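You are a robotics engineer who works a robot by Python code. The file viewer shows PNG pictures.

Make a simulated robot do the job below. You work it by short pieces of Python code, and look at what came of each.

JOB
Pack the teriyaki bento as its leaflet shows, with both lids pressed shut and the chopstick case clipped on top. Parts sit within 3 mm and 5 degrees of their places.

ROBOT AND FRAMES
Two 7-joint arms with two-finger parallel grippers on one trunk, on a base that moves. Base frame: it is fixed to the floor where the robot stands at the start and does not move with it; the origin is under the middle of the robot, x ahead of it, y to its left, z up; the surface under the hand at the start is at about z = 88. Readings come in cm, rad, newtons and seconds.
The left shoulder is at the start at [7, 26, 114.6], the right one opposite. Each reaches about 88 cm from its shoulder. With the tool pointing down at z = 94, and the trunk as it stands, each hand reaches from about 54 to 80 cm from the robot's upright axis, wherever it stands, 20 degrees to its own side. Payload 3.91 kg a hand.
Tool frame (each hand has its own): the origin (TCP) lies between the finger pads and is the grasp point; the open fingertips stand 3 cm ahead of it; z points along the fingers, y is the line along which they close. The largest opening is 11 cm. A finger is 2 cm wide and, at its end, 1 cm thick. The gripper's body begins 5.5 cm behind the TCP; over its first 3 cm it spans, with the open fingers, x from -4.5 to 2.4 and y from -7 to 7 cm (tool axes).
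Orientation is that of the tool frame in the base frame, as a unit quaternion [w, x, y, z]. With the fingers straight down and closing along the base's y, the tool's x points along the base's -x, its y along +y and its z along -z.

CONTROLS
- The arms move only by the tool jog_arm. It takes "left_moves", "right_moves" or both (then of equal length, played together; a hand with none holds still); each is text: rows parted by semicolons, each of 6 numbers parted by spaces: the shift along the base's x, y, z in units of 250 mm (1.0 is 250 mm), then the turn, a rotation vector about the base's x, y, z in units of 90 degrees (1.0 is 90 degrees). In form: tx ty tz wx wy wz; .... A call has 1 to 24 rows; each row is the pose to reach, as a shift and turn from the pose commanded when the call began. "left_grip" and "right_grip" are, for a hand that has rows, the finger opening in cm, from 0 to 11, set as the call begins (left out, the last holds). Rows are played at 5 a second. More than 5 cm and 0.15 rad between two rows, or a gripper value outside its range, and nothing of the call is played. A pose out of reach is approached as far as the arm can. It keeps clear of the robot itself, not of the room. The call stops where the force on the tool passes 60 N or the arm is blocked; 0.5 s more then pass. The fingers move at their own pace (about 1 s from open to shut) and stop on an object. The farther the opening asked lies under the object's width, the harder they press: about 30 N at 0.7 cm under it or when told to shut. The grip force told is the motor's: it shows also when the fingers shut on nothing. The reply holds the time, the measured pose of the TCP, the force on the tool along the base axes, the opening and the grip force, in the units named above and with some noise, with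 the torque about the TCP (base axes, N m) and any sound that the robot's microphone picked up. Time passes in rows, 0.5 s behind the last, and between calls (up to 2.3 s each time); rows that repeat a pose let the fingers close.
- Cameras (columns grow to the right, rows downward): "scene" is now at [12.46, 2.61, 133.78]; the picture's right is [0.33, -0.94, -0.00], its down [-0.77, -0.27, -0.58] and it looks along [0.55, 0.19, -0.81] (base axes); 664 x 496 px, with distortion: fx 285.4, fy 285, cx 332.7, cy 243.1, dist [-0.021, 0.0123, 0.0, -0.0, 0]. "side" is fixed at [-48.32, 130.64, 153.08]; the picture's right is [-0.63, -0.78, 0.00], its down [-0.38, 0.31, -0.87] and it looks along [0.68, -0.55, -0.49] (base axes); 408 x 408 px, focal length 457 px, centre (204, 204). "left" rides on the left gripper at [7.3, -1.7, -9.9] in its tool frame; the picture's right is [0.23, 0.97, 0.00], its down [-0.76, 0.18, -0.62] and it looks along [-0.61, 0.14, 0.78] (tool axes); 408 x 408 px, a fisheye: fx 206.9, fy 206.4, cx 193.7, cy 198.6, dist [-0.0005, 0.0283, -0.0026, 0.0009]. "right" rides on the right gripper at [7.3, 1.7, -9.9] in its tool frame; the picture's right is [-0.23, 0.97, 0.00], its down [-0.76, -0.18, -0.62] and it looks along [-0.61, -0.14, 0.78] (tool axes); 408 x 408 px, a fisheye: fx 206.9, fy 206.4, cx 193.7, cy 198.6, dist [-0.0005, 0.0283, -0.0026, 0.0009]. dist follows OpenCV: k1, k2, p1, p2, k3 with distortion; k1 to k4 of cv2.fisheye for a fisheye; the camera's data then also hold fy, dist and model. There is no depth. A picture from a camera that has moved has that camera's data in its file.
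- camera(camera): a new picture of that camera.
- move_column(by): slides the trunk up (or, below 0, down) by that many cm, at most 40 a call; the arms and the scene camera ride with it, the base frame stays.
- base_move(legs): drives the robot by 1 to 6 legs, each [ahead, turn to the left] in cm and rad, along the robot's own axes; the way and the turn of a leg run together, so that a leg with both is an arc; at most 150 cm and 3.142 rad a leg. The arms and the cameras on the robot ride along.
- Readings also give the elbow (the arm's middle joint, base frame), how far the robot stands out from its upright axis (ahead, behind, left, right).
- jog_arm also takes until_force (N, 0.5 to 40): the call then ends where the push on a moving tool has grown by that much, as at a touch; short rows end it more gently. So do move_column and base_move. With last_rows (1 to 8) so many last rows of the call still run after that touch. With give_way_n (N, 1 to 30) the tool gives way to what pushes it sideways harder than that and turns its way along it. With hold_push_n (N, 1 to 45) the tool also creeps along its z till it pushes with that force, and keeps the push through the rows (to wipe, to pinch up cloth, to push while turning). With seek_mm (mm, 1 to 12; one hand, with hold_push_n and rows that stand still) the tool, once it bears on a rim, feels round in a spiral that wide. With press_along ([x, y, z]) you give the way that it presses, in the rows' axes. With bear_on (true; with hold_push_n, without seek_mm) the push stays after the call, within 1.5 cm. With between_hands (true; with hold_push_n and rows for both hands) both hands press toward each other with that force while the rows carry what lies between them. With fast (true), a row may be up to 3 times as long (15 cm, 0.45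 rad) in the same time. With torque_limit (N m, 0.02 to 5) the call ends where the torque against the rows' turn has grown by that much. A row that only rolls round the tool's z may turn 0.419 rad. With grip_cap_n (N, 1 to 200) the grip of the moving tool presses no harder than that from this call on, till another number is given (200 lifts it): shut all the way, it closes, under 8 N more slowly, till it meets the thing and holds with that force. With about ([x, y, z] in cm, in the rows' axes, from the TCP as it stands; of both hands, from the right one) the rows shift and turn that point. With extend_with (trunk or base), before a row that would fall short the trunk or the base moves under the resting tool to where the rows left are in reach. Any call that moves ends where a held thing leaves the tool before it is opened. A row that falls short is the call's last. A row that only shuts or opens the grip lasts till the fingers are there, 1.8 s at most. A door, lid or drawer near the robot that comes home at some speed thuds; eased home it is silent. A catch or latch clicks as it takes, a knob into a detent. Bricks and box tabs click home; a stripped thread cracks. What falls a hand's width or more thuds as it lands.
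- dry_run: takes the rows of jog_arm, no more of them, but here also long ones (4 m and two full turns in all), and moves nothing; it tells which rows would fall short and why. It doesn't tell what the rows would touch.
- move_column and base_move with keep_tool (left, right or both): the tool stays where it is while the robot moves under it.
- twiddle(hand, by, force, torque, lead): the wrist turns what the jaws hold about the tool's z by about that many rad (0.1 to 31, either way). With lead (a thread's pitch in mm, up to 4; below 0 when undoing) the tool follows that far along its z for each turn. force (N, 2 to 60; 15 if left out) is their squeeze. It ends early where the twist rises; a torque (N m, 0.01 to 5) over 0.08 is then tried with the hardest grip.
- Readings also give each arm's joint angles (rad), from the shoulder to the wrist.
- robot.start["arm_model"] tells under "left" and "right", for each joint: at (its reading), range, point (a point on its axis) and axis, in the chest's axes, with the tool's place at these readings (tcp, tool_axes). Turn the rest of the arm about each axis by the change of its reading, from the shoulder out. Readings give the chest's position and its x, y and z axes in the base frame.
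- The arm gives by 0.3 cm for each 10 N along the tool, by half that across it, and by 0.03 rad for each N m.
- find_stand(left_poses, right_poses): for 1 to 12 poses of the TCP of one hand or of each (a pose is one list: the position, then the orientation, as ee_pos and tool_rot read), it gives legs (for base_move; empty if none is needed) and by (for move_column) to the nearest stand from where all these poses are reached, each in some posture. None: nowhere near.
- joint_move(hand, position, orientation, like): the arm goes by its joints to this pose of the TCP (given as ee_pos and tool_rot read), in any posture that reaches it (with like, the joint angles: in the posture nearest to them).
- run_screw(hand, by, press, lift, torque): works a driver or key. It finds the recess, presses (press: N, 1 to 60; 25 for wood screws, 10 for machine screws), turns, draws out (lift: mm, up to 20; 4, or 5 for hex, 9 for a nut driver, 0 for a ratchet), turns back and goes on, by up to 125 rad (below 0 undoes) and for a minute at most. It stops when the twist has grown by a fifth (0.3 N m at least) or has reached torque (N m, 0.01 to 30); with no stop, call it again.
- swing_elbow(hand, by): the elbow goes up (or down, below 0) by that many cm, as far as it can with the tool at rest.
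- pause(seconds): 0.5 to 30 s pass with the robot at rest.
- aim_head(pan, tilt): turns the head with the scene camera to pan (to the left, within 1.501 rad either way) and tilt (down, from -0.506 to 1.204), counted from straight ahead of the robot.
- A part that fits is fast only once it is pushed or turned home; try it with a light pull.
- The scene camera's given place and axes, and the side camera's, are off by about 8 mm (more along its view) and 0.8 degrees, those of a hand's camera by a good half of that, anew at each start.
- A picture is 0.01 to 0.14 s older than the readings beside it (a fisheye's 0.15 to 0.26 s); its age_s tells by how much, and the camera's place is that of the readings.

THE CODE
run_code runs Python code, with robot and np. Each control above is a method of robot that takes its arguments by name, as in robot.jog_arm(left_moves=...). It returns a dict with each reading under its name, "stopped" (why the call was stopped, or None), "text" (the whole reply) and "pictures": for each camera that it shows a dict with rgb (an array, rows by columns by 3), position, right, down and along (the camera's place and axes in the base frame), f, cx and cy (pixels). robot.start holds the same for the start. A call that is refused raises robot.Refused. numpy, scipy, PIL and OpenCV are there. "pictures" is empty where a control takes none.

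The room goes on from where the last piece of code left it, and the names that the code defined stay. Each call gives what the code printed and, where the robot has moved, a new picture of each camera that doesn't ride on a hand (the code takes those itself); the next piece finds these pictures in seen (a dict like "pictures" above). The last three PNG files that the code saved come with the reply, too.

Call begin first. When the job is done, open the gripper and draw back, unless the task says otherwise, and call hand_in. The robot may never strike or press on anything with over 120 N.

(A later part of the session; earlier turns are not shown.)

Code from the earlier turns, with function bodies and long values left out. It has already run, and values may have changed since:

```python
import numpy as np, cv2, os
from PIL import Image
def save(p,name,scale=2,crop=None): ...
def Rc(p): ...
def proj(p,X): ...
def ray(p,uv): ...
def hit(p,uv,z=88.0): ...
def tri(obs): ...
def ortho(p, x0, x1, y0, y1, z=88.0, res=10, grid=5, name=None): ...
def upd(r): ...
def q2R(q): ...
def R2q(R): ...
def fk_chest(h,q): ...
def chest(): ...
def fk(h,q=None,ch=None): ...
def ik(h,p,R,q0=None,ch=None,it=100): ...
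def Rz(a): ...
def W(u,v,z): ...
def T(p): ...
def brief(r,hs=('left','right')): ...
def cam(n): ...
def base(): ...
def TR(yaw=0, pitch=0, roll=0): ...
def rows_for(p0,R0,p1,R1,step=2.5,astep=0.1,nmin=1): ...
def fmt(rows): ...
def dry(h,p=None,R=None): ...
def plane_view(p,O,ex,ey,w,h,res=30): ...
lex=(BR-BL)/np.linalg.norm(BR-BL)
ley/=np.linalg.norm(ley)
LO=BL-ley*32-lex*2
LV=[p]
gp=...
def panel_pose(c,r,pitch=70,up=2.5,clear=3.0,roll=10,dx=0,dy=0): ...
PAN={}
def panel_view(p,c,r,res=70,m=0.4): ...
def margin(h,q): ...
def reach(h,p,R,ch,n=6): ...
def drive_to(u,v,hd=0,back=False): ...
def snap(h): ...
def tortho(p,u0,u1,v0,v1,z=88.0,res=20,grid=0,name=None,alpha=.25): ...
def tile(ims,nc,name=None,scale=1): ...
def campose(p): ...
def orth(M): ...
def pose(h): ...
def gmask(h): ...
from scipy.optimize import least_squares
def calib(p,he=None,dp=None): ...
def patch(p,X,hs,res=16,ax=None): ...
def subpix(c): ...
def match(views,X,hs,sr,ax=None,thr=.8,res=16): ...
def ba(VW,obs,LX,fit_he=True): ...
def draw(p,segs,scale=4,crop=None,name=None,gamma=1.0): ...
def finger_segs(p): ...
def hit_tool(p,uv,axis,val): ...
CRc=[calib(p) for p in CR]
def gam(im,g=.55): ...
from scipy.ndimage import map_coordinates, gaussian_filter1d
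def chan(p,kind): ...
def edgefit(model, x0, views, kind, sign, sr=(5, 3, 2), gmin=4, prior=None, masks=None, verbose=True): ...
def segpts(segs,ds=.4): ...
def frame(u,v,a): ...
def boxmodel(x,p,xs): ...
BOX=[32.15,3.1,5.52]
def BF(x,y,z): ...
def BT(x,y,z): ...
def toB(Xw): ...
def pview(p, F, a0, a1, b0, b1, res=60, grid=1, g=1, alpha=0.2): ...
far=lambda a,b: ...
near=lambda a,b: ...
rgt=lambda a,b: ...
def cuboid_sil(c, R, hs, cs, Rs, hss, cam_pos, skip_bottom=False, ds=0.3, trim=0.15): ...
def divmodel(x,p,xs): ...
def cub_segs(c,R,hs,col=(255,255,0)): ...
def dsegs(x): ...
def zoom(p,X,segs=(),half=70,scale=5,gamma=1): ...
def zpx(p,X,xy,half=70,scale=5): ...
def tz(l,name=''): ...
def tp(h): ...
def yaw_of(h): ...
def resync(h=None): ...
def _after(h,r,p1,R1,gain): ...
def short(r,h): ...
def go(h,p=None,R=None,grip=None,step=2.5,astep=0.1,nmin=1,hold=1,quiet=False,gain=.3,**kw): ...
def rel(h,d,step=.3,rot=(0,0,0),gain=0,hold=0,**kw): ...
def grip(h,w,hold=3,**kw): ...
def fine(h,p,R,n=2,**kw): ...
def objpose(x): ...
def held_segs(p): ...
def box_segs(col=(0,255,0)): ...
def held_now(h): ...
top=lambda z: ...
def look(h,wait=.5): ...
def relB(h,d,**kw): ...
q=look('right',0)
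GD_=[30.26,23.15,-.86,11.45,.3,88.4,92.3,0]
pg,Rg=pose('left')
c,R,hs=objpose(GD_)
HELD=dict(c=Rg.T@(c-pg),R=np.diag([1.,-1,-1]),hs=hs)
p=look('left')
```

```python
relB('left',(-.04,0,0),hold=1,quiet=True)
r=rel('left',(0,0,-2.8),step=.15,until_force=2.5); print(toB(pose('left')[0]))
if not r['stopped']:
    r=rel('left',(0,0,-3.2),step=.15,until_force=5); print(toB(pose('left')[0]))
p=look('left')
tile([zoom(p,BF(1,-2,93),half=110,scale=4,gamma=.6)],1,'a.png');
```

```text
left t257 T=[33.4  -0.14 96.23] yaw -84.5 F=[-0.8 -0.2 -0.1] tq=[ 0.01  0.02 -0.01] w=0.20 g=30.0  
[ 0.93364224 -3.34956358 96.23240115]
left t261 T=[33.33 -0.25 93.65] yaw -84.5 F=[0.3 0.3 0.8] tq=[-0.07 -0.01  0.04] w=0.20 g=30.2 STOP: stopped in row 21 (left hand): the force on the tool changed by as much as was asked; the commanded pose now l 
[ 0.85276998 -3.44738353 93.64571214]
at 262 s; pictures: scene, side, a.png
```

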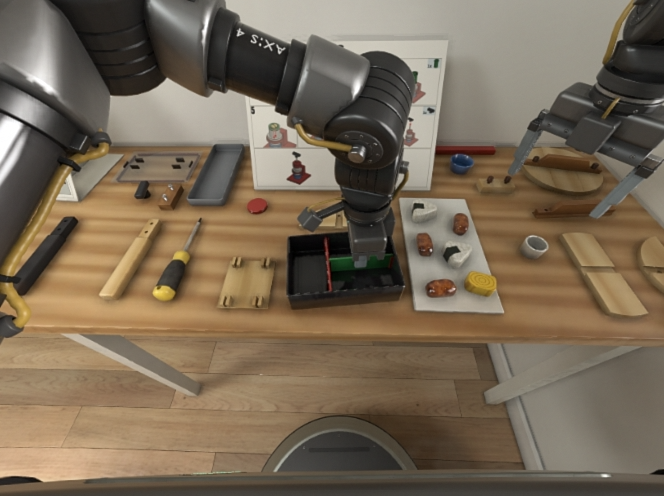

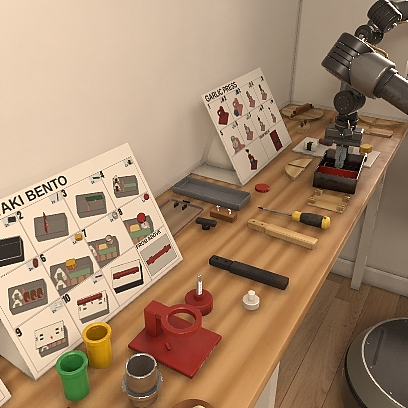

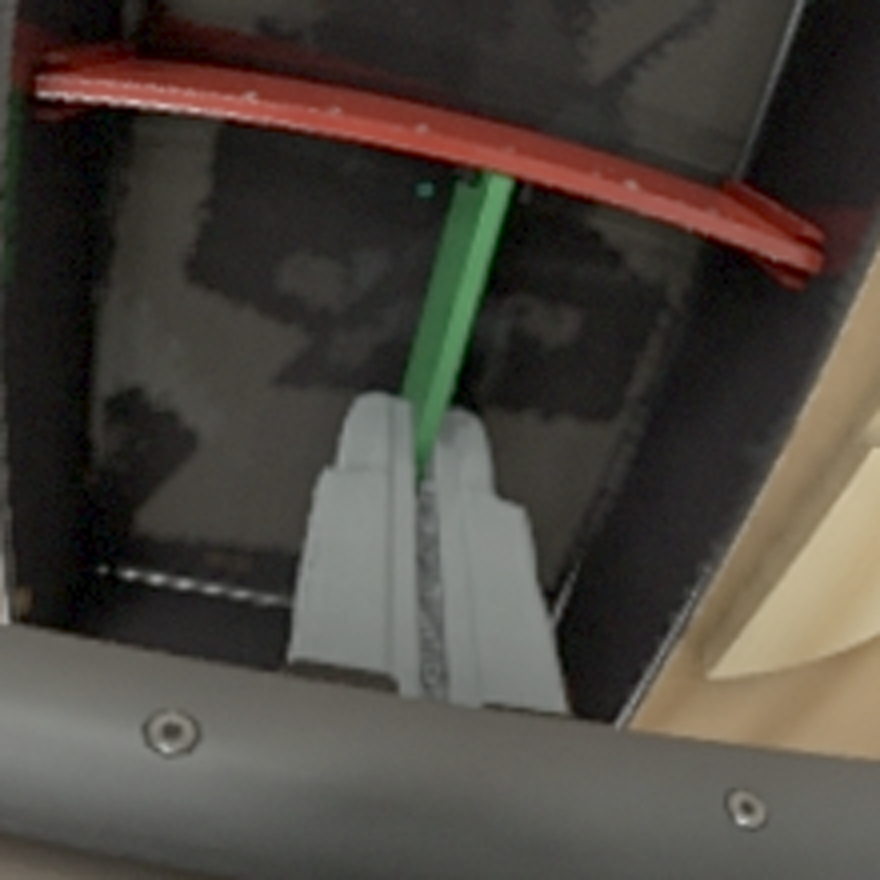

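```python
r=rel('left',(0,0,-.8),step=.08,until_force=8); print(toB(pose('left')[0]))
grip('left',2.5,hold=3)
rel('left',(0,0,6),step=1.5,quiet=True)
BV=[]
for pp,yw in (((0,-4,100),-85),((-3,0,100),-175),((0,4,100),-265)):
    go('left',BT(*pp),TR(yw),grip=11,quiet=True); BV.append(look('left'))
def fitbox(views,x0=None):
    x=edgefit(boxmodel,list(x0 if x0 is not None else BOX)+[12.7,19.4,93.15],views,'rb',1,gmin=8,prior=[10,10,10,.005,.005,.005]); return x
x=fitbox(BV)
for v in BV: fitbox([v])
BOX[:]=x[:3]
tile([pview(p,top(92.4),11,-11,8,-8,res=35,g=.6) for p in BV],2,'a.png');
```

```text
left t264 T=[33.37 -0.15 93.58] yaw -84.4 F=[-0.2  0.6 -0.1] tq=[-0.04 -0.   -0.02] w=0.20 g=29.7 STOP: stopped in row 6 (left hand): the force on the tool changed by as much as was asked; the commanded pose now li 
[ 0.89816858 -3.34953203 93.58088133]
left t265 T=[33.35 -0.18 93.56] yaw -84.5 F=[ 0.2 -0.2  0. ] tq=[-0.03 -0.02  0.01] w=2.50 g=0.0  {'left_mean force': [-0.23, 0.01, -0.07]}
n 214 views 3 med 0.38 x [32.2    2.968  5.67  12.699 19.4   93.15 ]
n 72 views 1 med 0.15 x [32.222  2.946  5.675 12.698 19.4   93.149]
n 69 views 1 med 0.12 x [32.236  2.954  5.972 12.699 19.4   93.15 ]
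n 87 views 1 med 0.12 x [32.14   3.033  5.663 12.701 19.4   93.15 ]
at 276 s; pictures: scene, side, a.png
```

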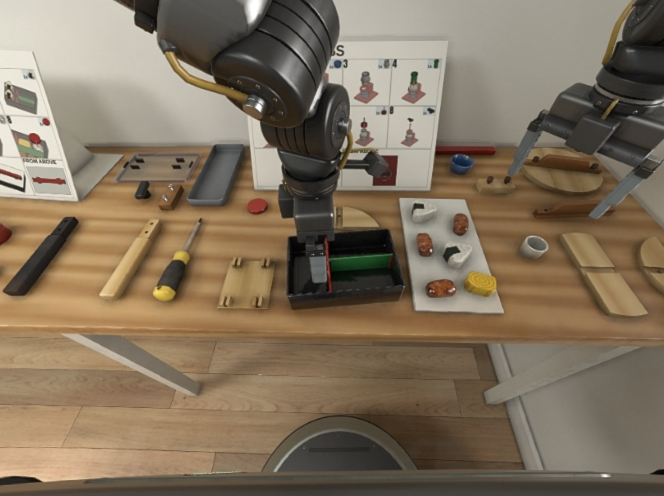

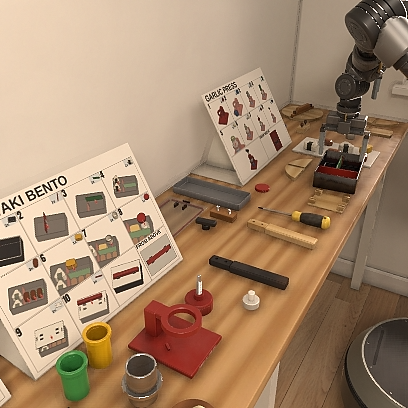

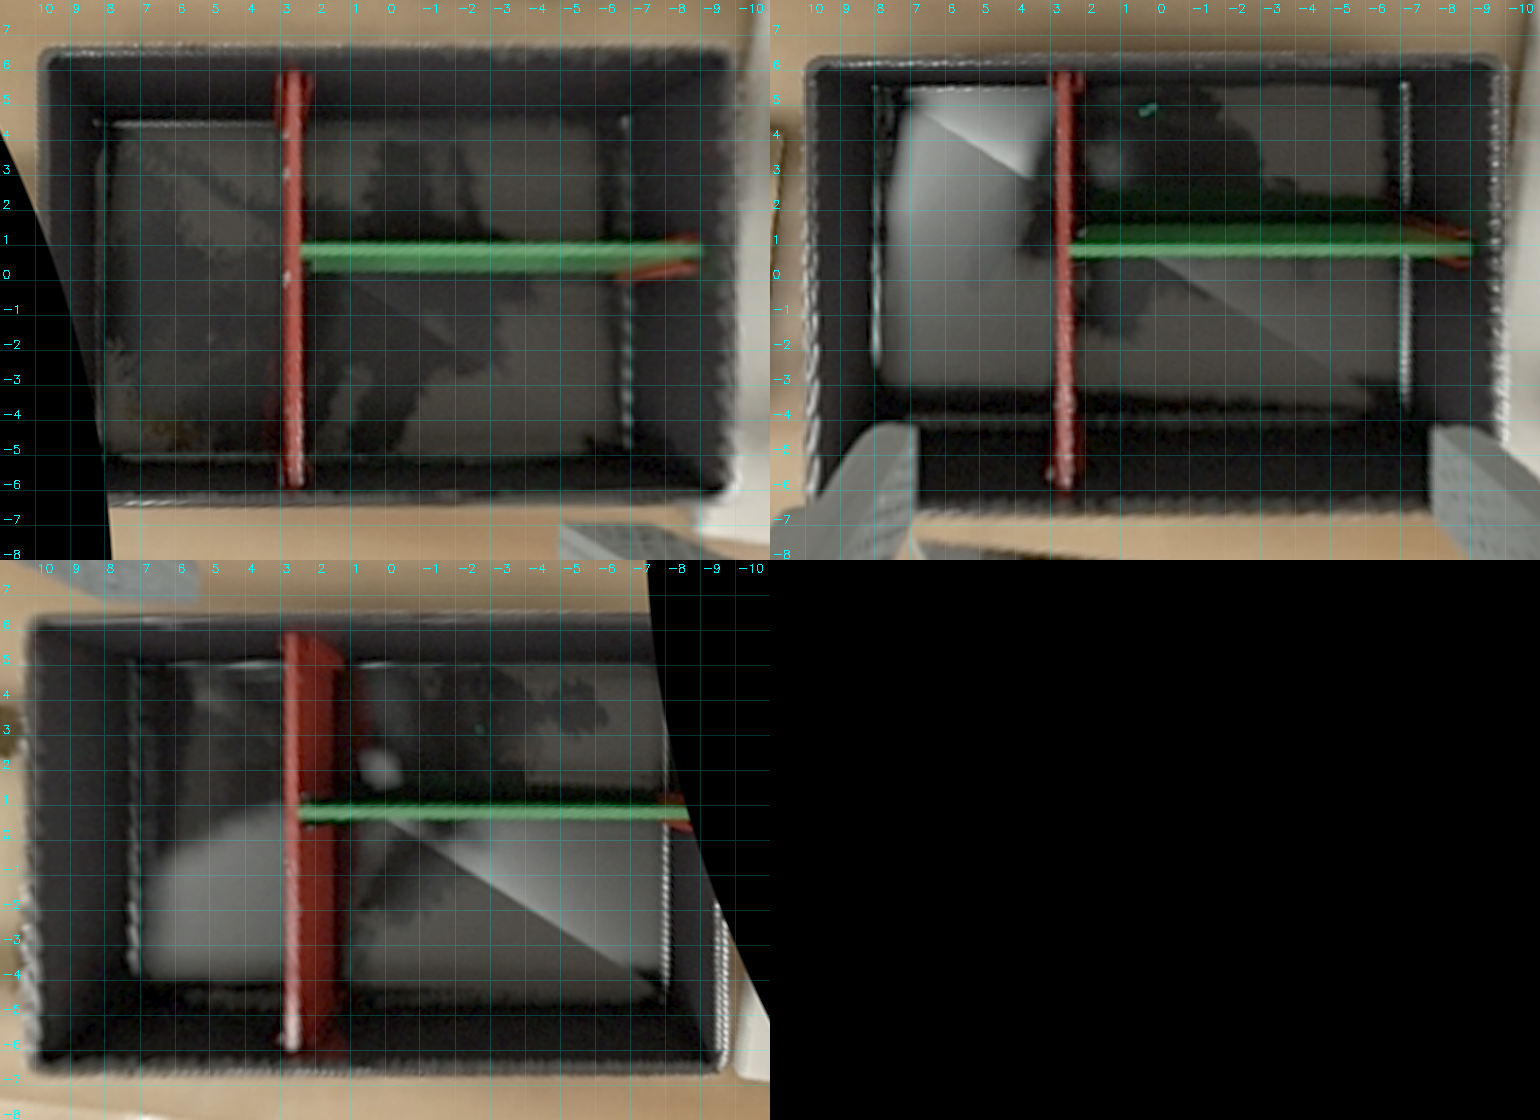

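```python
def recal(p,h='left'):
    q=dict(p); q['hand']=h; e,R=campose(q); q['ee'],q['eR']=e,orth(R); return calib(q)
LVc=[recal(p) for p in LV]
G={}
for k,l in gp.items():
    X,e=tri([(qc,proj(q,LO+lex*a/15+ley*b/15)) for q,qc,(a,b) in zip(LV,LVc,l)]); G[k]=X; print(k,np.abs(e).max())
A=np.array([[1,k[0],k[1]] for k in G]); B=np.array(list(G.values()))
co=np.linalg.lstsq(A,B,rcond=None)[0]
gO=co[0]; gx=co[1]/np.linalg.norm(co[1]); gy=co[2]-gx*(co[2]@gx); gy/=np.linalg.norm(gy); gn=np.cross(gy,gx)
cw=np.linalg.norm(co[1]); chh=np.linalg.norm(co[2]); print(cw,chh)
PA={}
for k in PAN:
    ims=[panel_view(recal(p),*k,res=100,m=.5).astype(np.float32) for p in PAN[k]]
    ref=ims[0]; acc=np.zeros_like(ref); wt=np.zeros(ref.shape[:2]+(1,),np.float32)
    for im in ims:
        Hm=np.eye(3,dtype=np.float32)
        valid=(cv2.erode((im.max(2)>3).astype(np.uint8),np.ones((21,21))))
        m=valid&cv2.erode((ref.max(2)>3).astype(np.uint8),np.ones((21,21)))
        try:
            _,Hm=cv2.findTransformECC(cv2.GaussianBlur(ref.mean(2),(0,0),3),cv2.GaussianBlur(im.mean(2),(0,0),3),Hm,cv2.MOTION_HOMOGRAPHY,(3,100,1e-6),m,5)
        except Exception as e: print(k,'fail'); continue
        wv=cv2.warpPerspective(valid.astype(np.float32),Hm,ref.shape[1::-1],flags=cv2.INTER_NEAREST+cv2.WARP_INVERSE_MAP)[...,None]
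        acc+=wv*cv2.warpPerspective(im,Hm,ref.shape[1::-1],flags=cv2.INTER_CUBIC+cv2.WARP_INVERSE_MAP); wt+=wv
    av=acc/np.maximum(wt,1e-3); av=av+0.8*(av-cv2.GaussianBlur(av,(0,0),5))
    PA[k]=np.clip(av,0,255).astype(np.uint8)
print(PA[(0,1)].shape)
Image.fromarray(PA[(0,1)]).save('a.png'); Image.fromarray(PA[(1,1)]).save('b.png'); Image.fromarray(PA[(2,1)]).save('c.png')
```

```text
(1, 1) 0.6
(3, 1) 1.8
(1, 2) 0.8
(3, 2) 1.4
(2, 0) 1.3
10.314516567397135 8.86654098068495
(986, 1131, 3)
at 276 s; pictures: a.png, b.png, c.png
```

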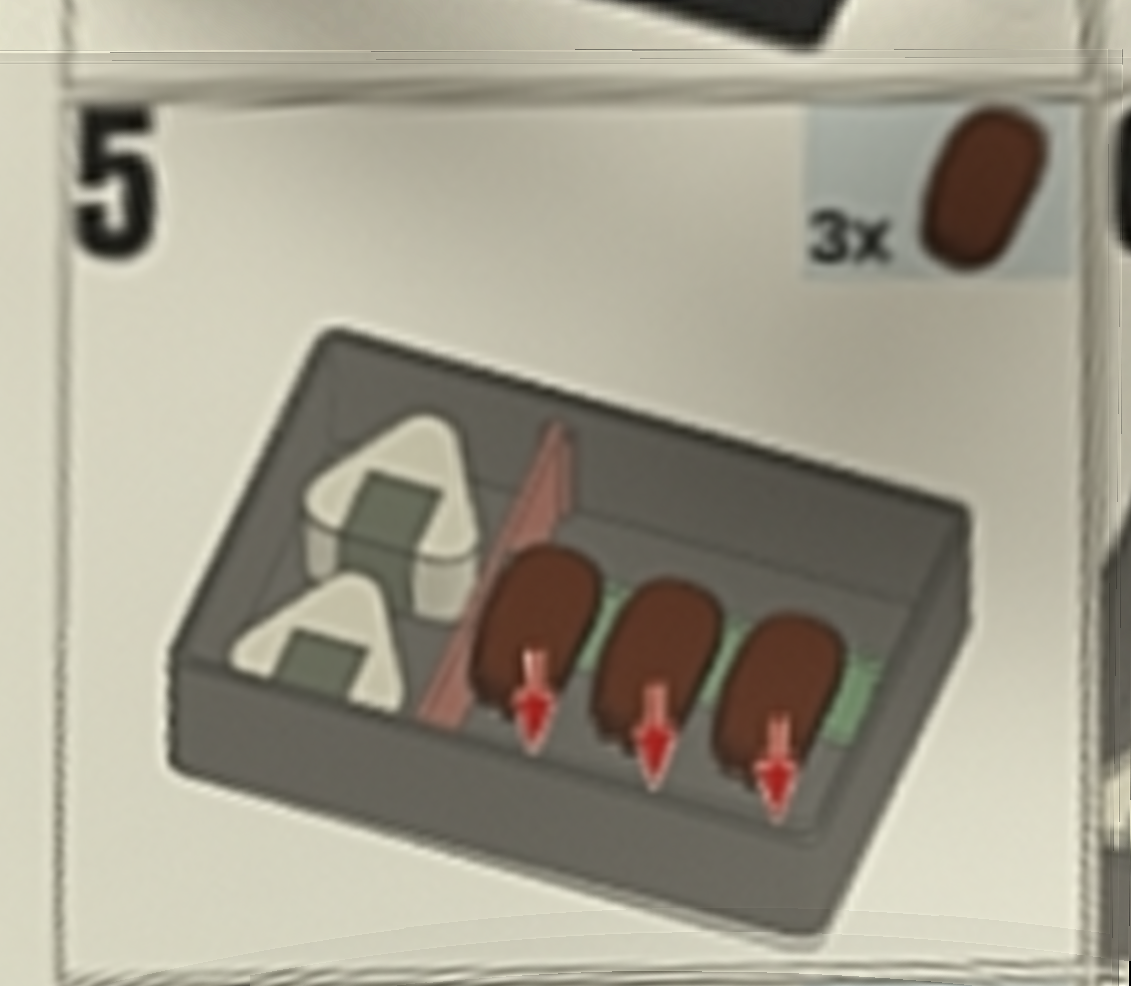

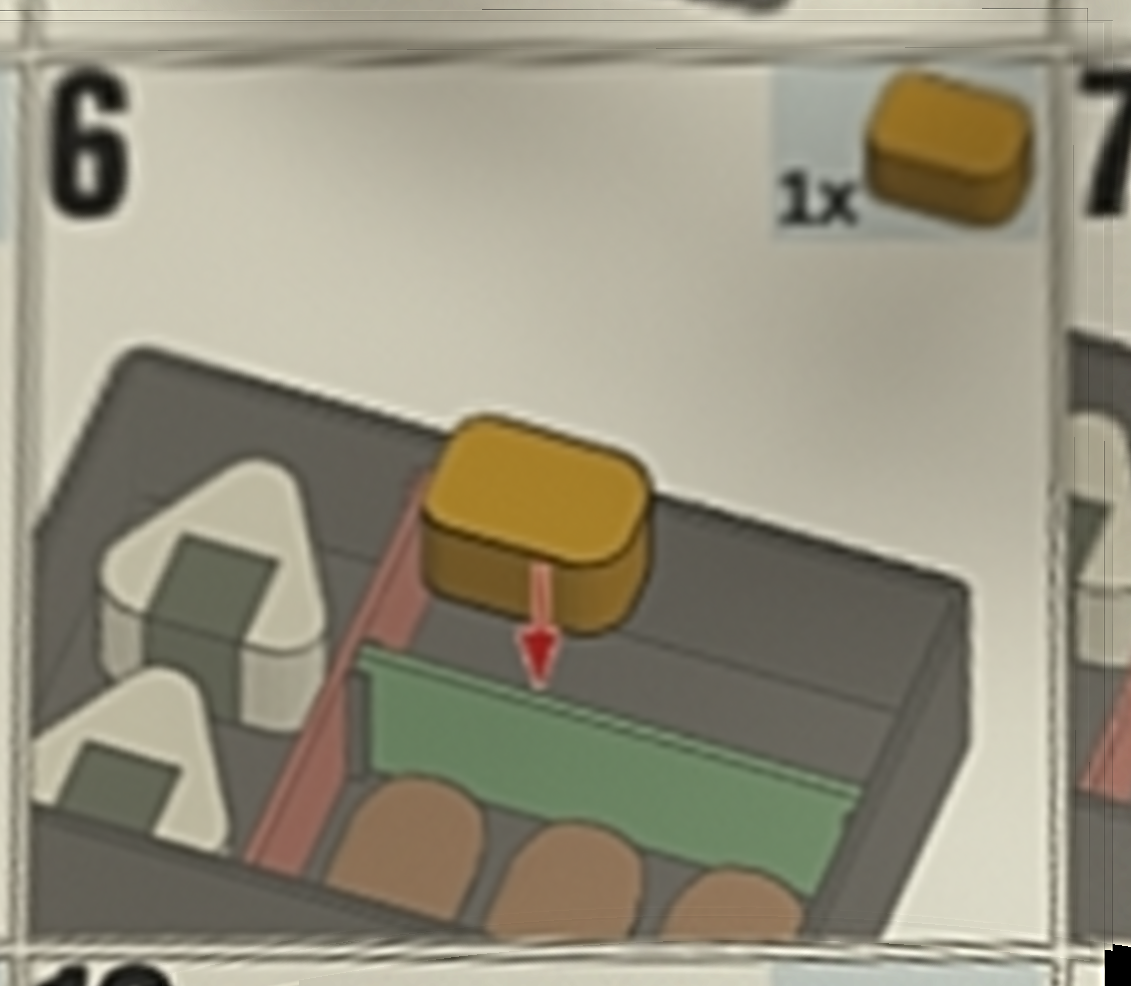

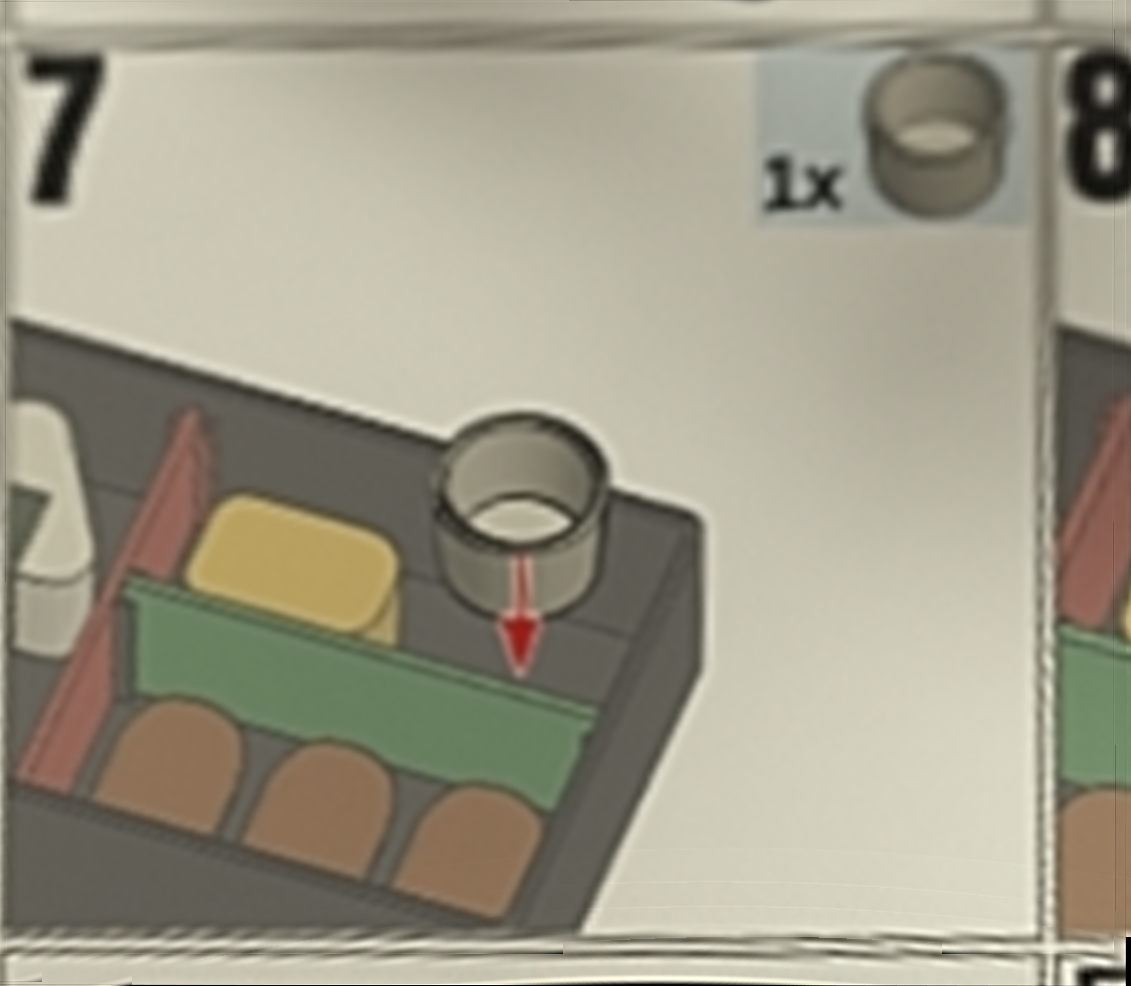

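```python
go('left',[36,26,108],TR(-200),quiet=True)
FV=[]
for pp,yw in (([33,-30,97],-180),([38,-14,97],-180),([30,-17,97],-180),([24,-15,97],-180),([29,-23,97],-90),([36,-22,97],-90),([46,-22,97],-90),([38,-41,98],-90),([46,-18,97],-30),([52,-14,99],-10)):
    r=go('right',pp,TR(yw),quiet=True)
    FV.append(look('right'))
go('right',[38,-22,104],TR(-90),quiet=True)
tt=lambda z:(lambda a,b:W(b,a,z))
tile([pview(FV[1],tt(91.6),-9,-19,52,42,res=50),pview(FV[6],tt(91.6),-9,-19,52,42,res=50),pview(FV[8],tt(91.6),-9,-19,52,42,res=50),
      pview(FV[2],tt(91.6),-12,-22,41,31,res=50),pview(FV[5],tt(91.6),-12,-22,41,31,res=50),pview(FV[8],tt(91.6),-12,-22,41,31,res=50)],3,'a.png')
tile([pview(FV[3],tt(91.0),-15,-25,34,24,res=50),pview(FV[4],tt(91.0),-15,-25,34,24,res=50),pview(FV[2],tt(91.0),-15,-25,34,24,res=50),
      pview(FV[0],tt(91.0),-29,-39,43,33,res=50),pview(FV[7],tt(91.0),-29,-39,43,33,res=50),pview(FV[5],tt(91.0),-29,-39,43,33,res=50)],3,'b.png');
```

```text
FELL SHORT [ 0.92 -0.47  0.16] 0.3
right t288 T=[ 24.92 -15.47  97.16] yaw -179.9 F=[0.3 0.1 0. ] tq=[ 0.02 -0.02 -0.02] w=11.00 g=0.1 STOP: fell short {'right hand out of reach, approached as far as the arm can': 'row 3 (row 3: joint 4 at its end (1 is at the shoulder); short by 0.9 cm and 0.0 rad)'}
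FELL SHORT [-2.66 -1.45 -0.88] 8.6
right t304 T=[ 49.34 -15.45  98.12] yaw -18.6 F=[0.  0.6 0.2] tq=[-0.03 -0.03 -0.04] w=11.00 g=0.0 STOP: fell short {'right hand out of reach, approached as far as the arm can': 'row 3 (row 3: joint 3, 7 at its end (1 is at the shoulder); short by 1.4 cm and 0.07 rad)'}
at 307 s; pictures: scene, side, a.png, b.png
```

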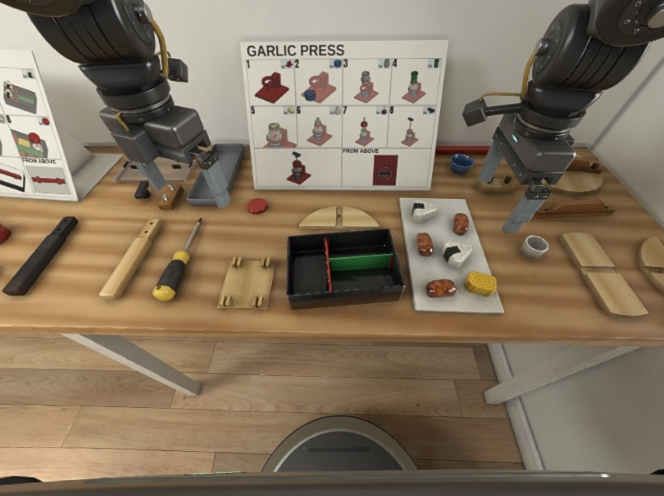

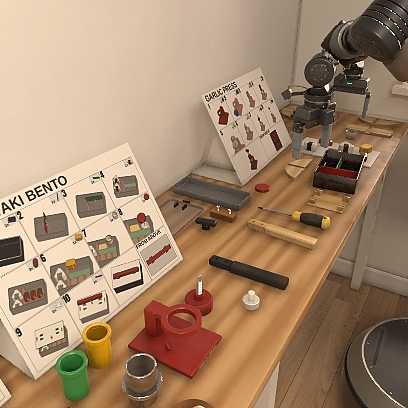

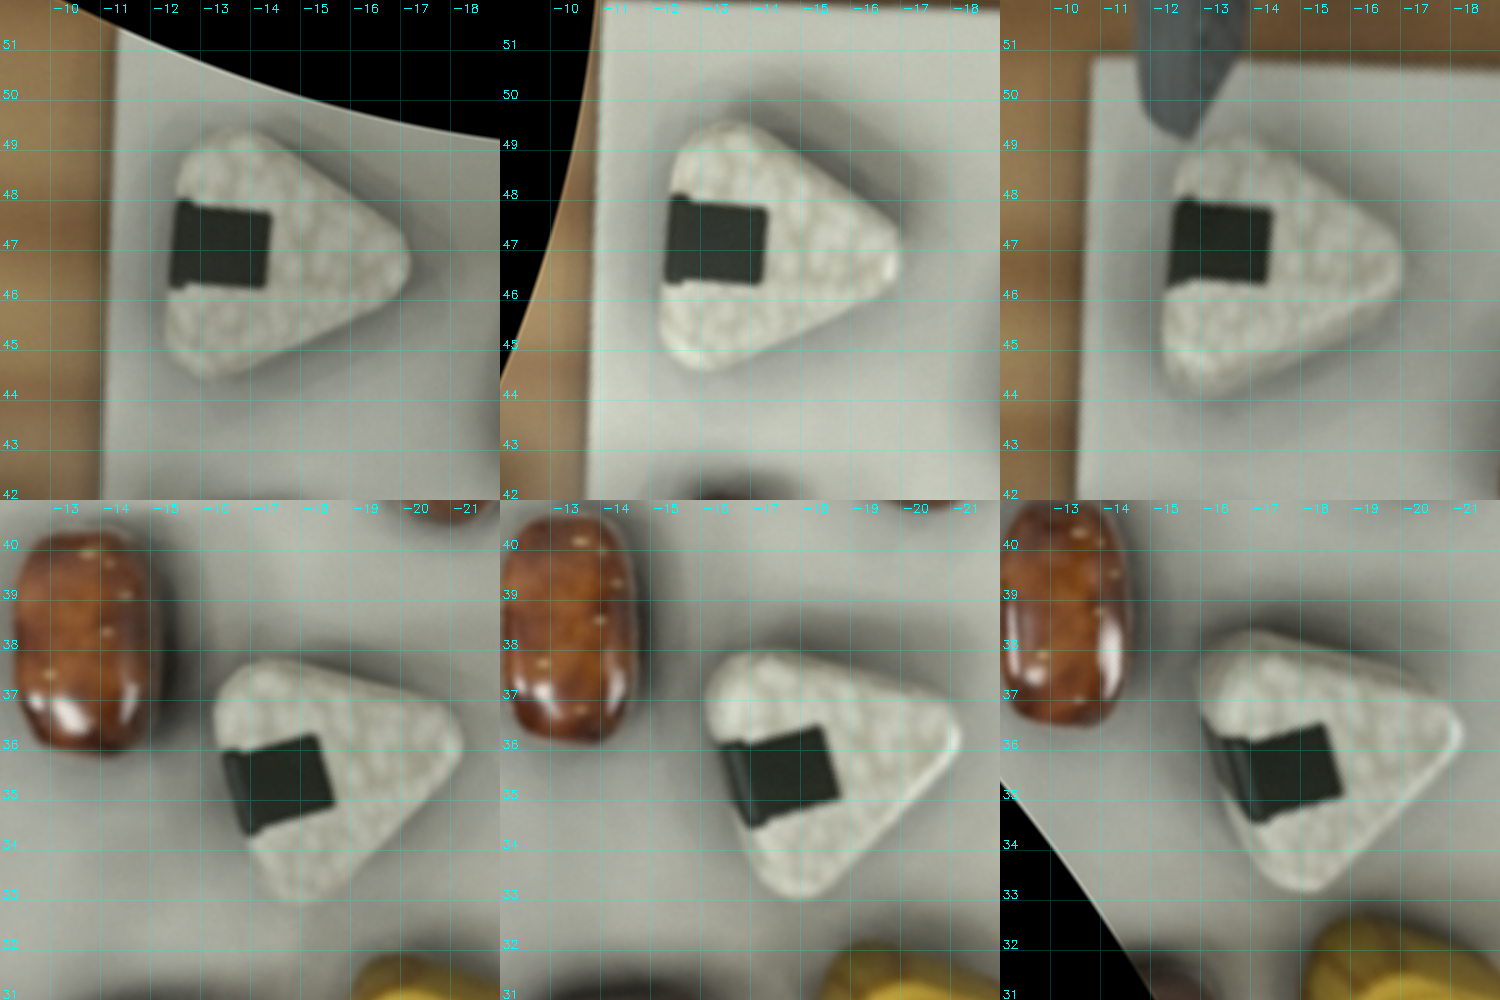

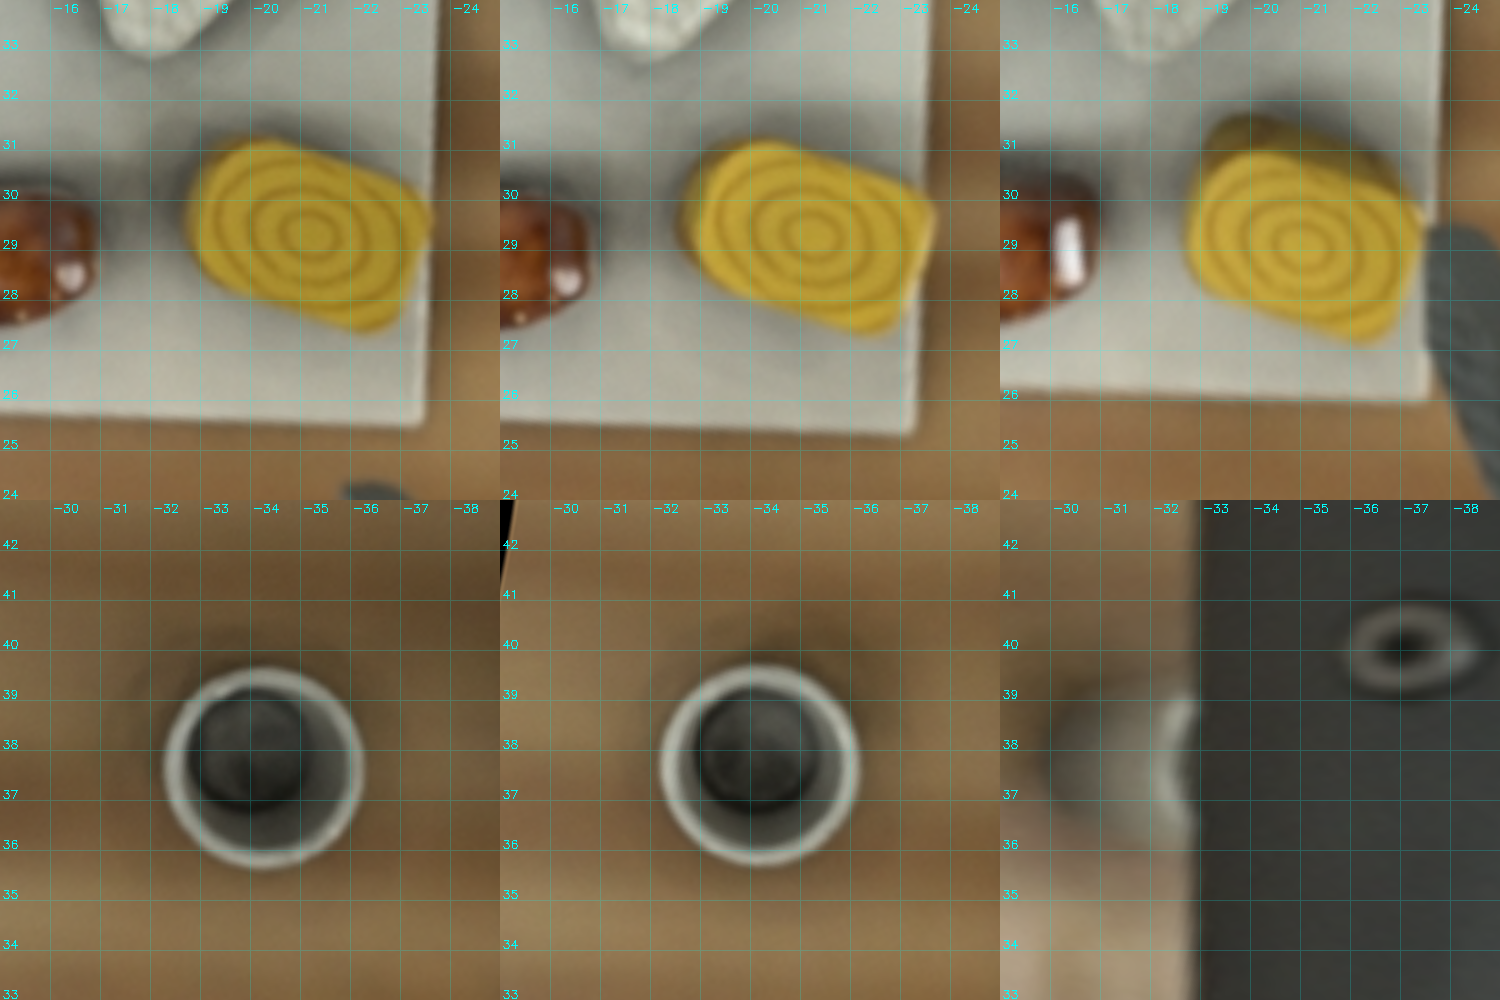

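```python
al,el=np.radians(20),np.radians(50)
PM=np.array([[np.sin(al),-np.cos(al),0],[-np.cos(al)*np.sin(el),-np.sin(al)*np.sin(el),-np.cos(el)]])
def lp(c,X):
    q=np.asarray(X,float)@PM.T
    return np.stack([c[0]+c[2]*(q[...,0]*(1+c[3])+c[4]*q[...,1]),c[1]+c[2]*(q[...,1]*(1-c[3])+c[5]*q[...,0])],-1)
def rrect(hx,hy,r,n=6):
    out=[]
    for k,(sx,sy) in enumerate(((1,1),(-1,1),(-1,-1),(1,-1))):
        for t in np.linspace(k*90,k*90+90,n): out.append([sx*(hx-r)+r*np.cos(np.radians(t)),sy*(hy-r)+r*np.sin(np.radians(t))])
    return np.array(out+out[:1])
def at(c2,z,o=(0,0)): return np.c_[c2+o,np.full(len(c2),z)]
HB=5.07
def box_l():
    return [at(rrect(6.35,9.7,.6),HB),at(rrect(6.35,9.7,.6),0),at(rrect(6.02,9.37,.3),HB),at(rrect(6.02,9.37,.3),.4),
      at(rrect(5.9,.16,.01),4.3,(0,2.57)),at(rrect(.16,5.72,.01),4.3,(.8,-3.45)),np.array([[.64,2.2,.4],[.64,-9.2,.4]]),np.array([[-5.9,2.41,.4],[5.9,2.41,.4]])]
def ldraw(k,c,curves,name=None,crop=None):
    im=gam(PA[k],.8).copy()
    for cv_,col in curves:
        cv2.polylines(im,[np.round(lp(c,cv_)*8).astype(np.int32)],False,col,1,cv2.LINE_AA,3)
    if crop: im=im[crop[1]:crop[3],crop[0]:crop[2]]
    if name: Image.fromarray(im).save(name)
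    return im
LINES={'ft':([6.35,9,HB],[6.35,-9,HB]),'lt':([-6,9.7,HB],[6,9.7,HB]),'nb':([-6.35,9,0],[-6.35,-9,0]),'rb':([-6,-9.7,0],[6,-9.7,0]),
 'rv':([5.75+.6*.342,-9.1-.6*.94,0],[5.75+.6*.342,-9.1-.6*.94,5]),'lv':([-5.75-.6*.342,9.1+.6*.94,0],[-5.75-.6*.342,9.1+.6*.94,5])}
def outline_pts(k,approx):
    g=PA[k].astype(np.float32).mean(2); out={}
    for nm,(a,b) in approx.items():
        a=np.array(a,float); b=np.array(b,float); t=(b-a)/np.linalg.norm(b-a); n=np.array([t[1],-t[0]]); s=np.arange(-14,14.1,.5); pts=[]
        for f in np.linspace(0,1,12):
            c=a+(b-a)*f; pr=map_coordinates(g,[c[1]+s*n[1],c[0]+s*n[0]],order=1); d=gaussian_filter1d(pr,3,order=1); i=np.abs(d).argmax()
            pts.append(c+(s[i]-2.0*np.sign(d[i]))*n)
        out[nm]=np.array(pts)
    return out
def lfit(ol,c0,extra=[],aff=.01):
    def f(c):
        r=[]
        for (A,B),pts in [(LINES[nm],pts) for nm,pts in ol.items()]+extra:
            a,b=lp(c,A),lp(c,B); t=(b-a)/np.linalg.norm(b-a); r.append((np.array(pts,float)-a)@np.array([t[1],-t[0]])*(1 if len(pts)>5 else 2))
        return np.r_[np.concatenate(r),c[3:]/aff]
    s=least_squares(f,np.array(c0,float),loss='soft_l1'); print(s.x.round(3),np.abs(s.fun).mean().round(2)); return s.x
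o5=outline_pts((0,1),{'ft':((370,335),(940,494)),'lt':((305,365),(185,620)),'nb':((200,782),(700,913)),'rb':((840,900),(960,650)),'rv':((972,535),(972,610)),'lv':((168,675),(168,750))})
C5=lfit(o5,[570,695,36,0,0,0])
ldraw((0,1),C5,[(b,(0,255,255)) for b in box_l()],'a.png')
Image.fromarray(PA[(3,1)]).save('b.png'); Image.fromarray(PA[(3,0)]).save('c.png')
```

```text
[ 5.68160e+02  6.98254e+02  3.58930e+01 -2.00000e-03 -1.70000e-02
  0.00000e+00] 1.13
at 307 s; pictures: a.png, b.png, c.png
```

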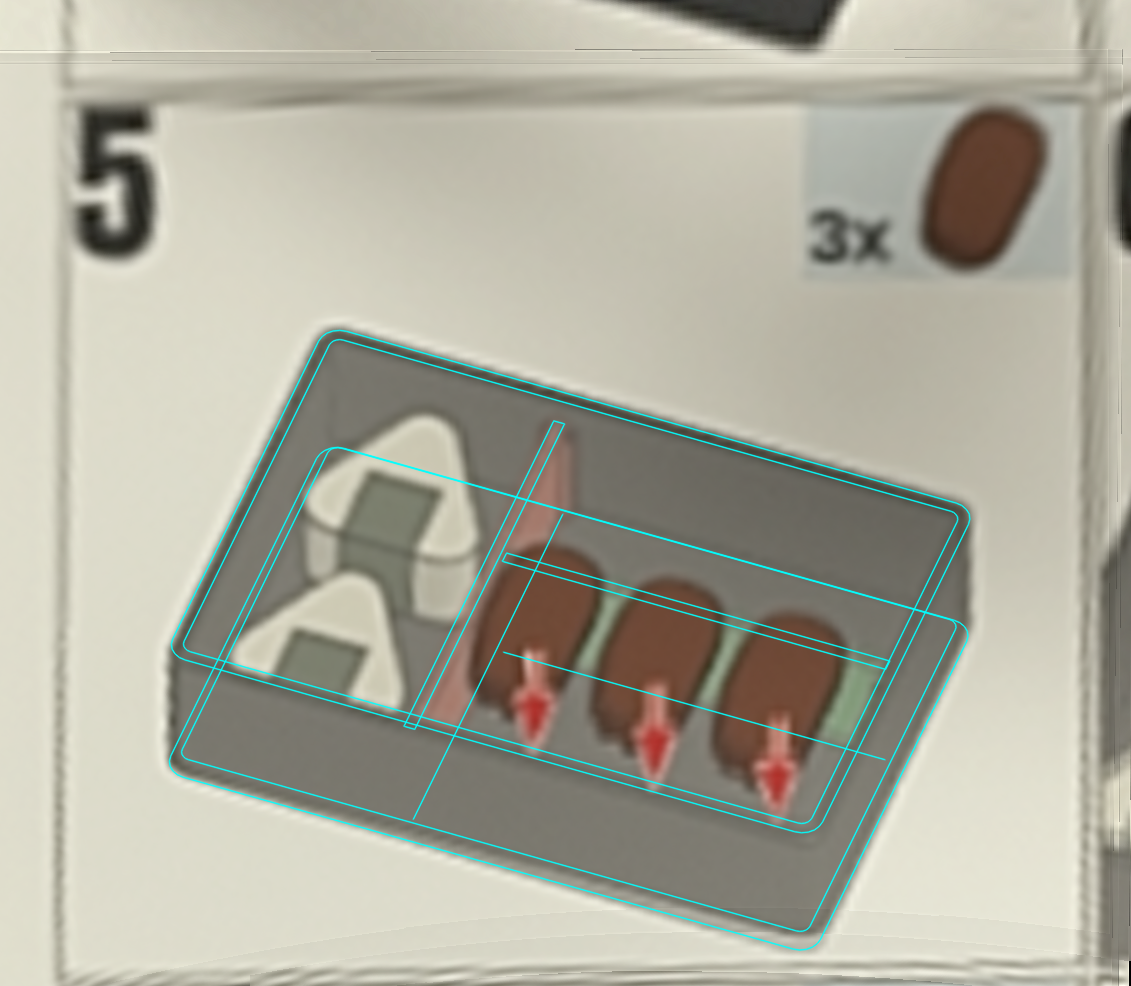

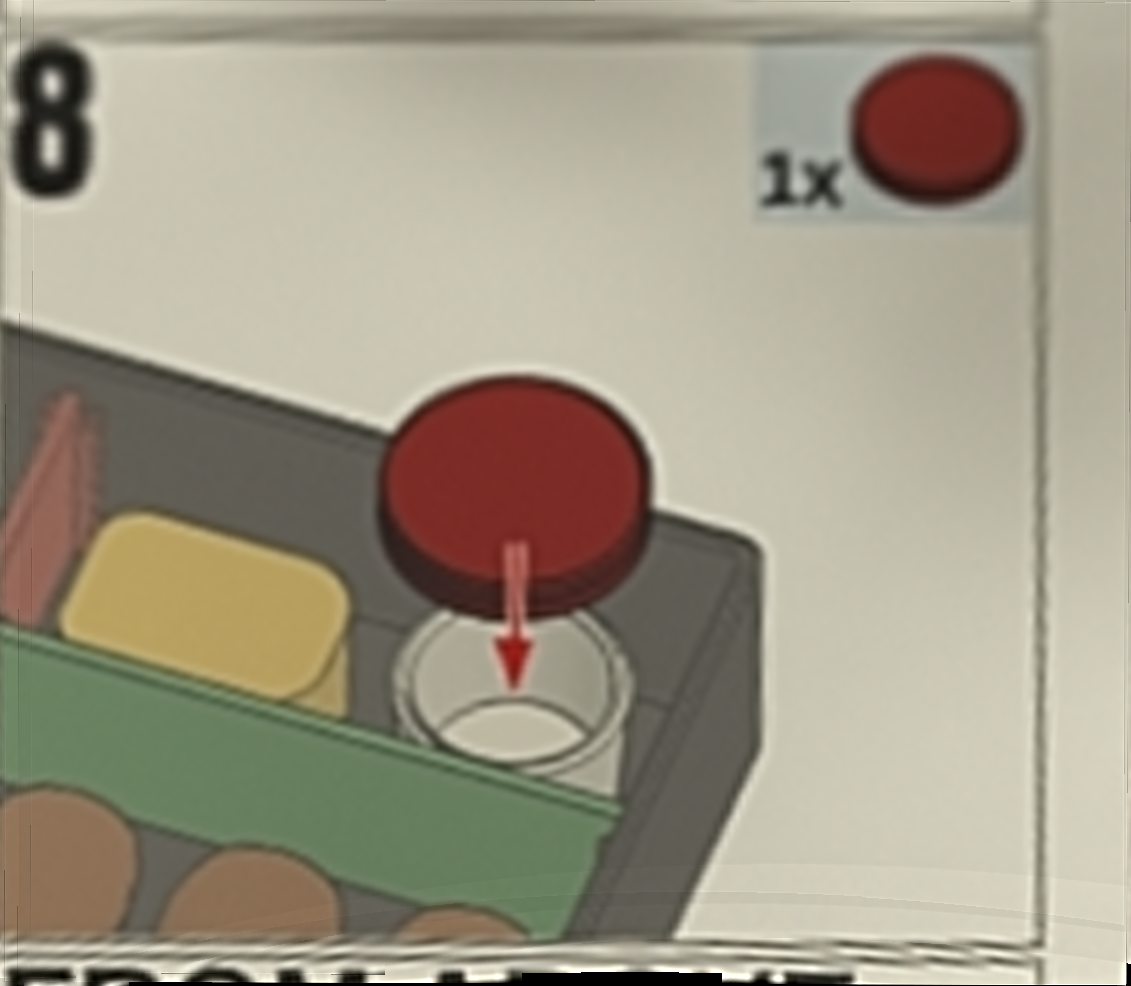

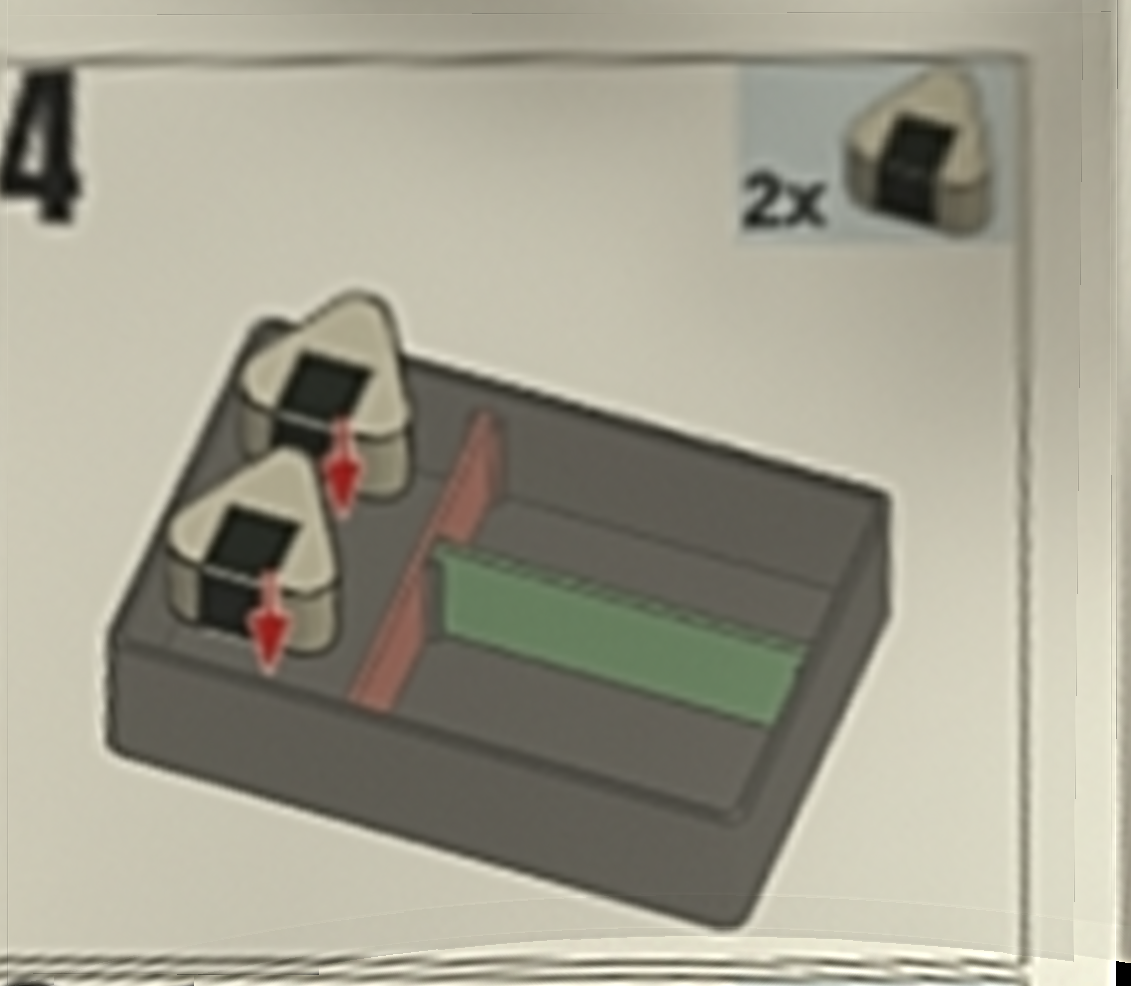

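```python
GT=([.8,2.2,4.3],[.8,-9,4.3]); GB=([.64,2.2,.4],[.64,-9,.4]); RT=([-5,2.57,4.3],[5,2.57,4.3]); FI=([6.02,9,.4],[6.02,-9,.4])
o6=outline_pts((1,1),{'ft':((680,497),(940,572)),'lt':((112,372),(48,505)),'rv':((970,610),(972,730)),'rb':((960,770),(890,925))})
o6['ft']=np.vstack([o6['ft'],outline_pts((1,1),{'ft':((170,352),(430,428))})['ft']])
C6=lfit(o6,[500,790,42,0,0,0],[(GT,[(370,653),(600,720),(855,796)]),(FI,[(330,548),(880,705)]),(RT,[(420,490),(345,657),(252,857)])])
o7=outline_pts((2,1),{'ft':((30,323),(420,433)),'rv':((703,540),(703,660)),'rb':((693,695),(590,915))})
C7=lfit(o7,[230,720,42,0,0,0],[(GT,[(130,581),(360,646),(592,713)]),(FI,[(105,485),(625,633)]),(RT,[(190,415),(105,597),(25,772)])])
o8=outline_pts((3,1),{'ft':((20,327),(370,428)),'rv':((762,570),(762,735)),'rb':((752,770),(685,920))})
C8=lfit(o8,[130,820,58,0,0,0],[(GT,[(5,636),(300,718),(615,807)]),(FI,[(360,620),(660,705)]),(RT,[(68,400),(5,535)])])
o4=outline_pts((3,0),{'ft':((430,363),(860,483)),'lt':((165,520),(120,615)),'nb':((140,762),(700,922)),'rb':((755,905),(880,640)),'rv':((891,515),(891,600)),'lv':((106,655),(106,735))})
C4=lfit(o4,[500,690,35,0,0,0])
# real shapes
def rtri(a,r,n=8):
    out=[]
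    for k in range(3):
        c=a/np.sqrt(3)*np.array([np.cos(k*2*np.pi/3),np.sin(k*2*np.pi/3)])
        for t in np.radians(np.linspace(k*120-60,k*120+60,n)): out.append(c+r*np.array([np.cos(t),np.sin(t)]))
    return np.array(out+out[:1])
def resamp(c2,m=3):
    return np.vstack([np.linspace(a,b,m if np.linalg.norm(a-b)<1 else 10,endpoint=False) for a,b in zip(c2[:-1],c2[1:])])
def nori_model(x,p,xs):
    u,v,a,z,w,l=x; F,R=frame(u,v,a)
    return segpts([(F(l,-w/2+.2,z),F(l,w/2-.2,z),R@[1,0,0],8),(F(l-1.3,w/2,z),F(l-.2,w/2,z),R@[0,1,0],8),(F(l-1.3,-w/2,z),F(l-.2,-w/2,z),R@[0,-1,0],8)])
def near_views(V,X,dmax=24,cmin=.8):
    return [p for p in V if np.linalg.norm(p['position']-X)<dmax and (p['position']-X)[2]/np.linalg.norm(p['position']-X)>cmin]
AV=FV+CRc
N1=edgefit(nori_model,[47.0,-14.35,-94,91.6,1.6,0],near_views(AV,W(47,-14,91.6)),'gray',1,prior=[9,9,99,9,9,.001],gmin=15,sr=(3,2,2))
N2=edgefit(nori_model,[35.7,-18.6,-74,91.6,1.6,0],near_views(AV,W(35.7,-18,91.6)),'gray',1,prior=[9,9,99,9,9,.001],gmin=15,sr=(3,2,2))
def W3(u,v,a,c2,z):
    F,R=frame(u,v,a); return np.array([F(x,y,z) for x,y in c2])
ims=[]
for N,vs in((N1,(1,6,8)),(N2,(2,5,8))):
    F,R=frame(*N[:3]); c=T(F(-.15,0,0))
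    for i in vs: ims.append(zoom(FV[i],F(0,0,91.6),[(W3(c[0],c[1],N[2],rtri(3.2,.9),N[3]),(255,0,0))],half=50,scale=5))
tile(ims,3,'a.png');
```

```text
[ 4.43565e+02  8.38417e+02  4.73990e+01 -1.10000e-02 -1.80000e-02
 -2.00000e-03] 1.75
[ 2.06116e+02  7.57508e+02  4.47480e+01 -1.20000e-02 -1.90000e-02
 -9.00000e-03] 1.9
[ 8.39390e+01  8.68885e+02  6.09060e+01 -9.00000e-03 -2.30000e-02
 -1.40000e-02] 1.53
[ 4.97859e+02  6.81030e+02  3.51270e+01 -4.00000e-03 -1.40000e-02
  1.00000e-03] 1.0
n 318 views 13 med 0.16 x [ 47.033 -14.32  -94.827  91.694   1.534  -0.   ]
n 305 views 13 med 0.28 x [ 35.785 -18.631 -74.063  91.638   1.551   0.   ]
at 307 s; pictures: a.png
```

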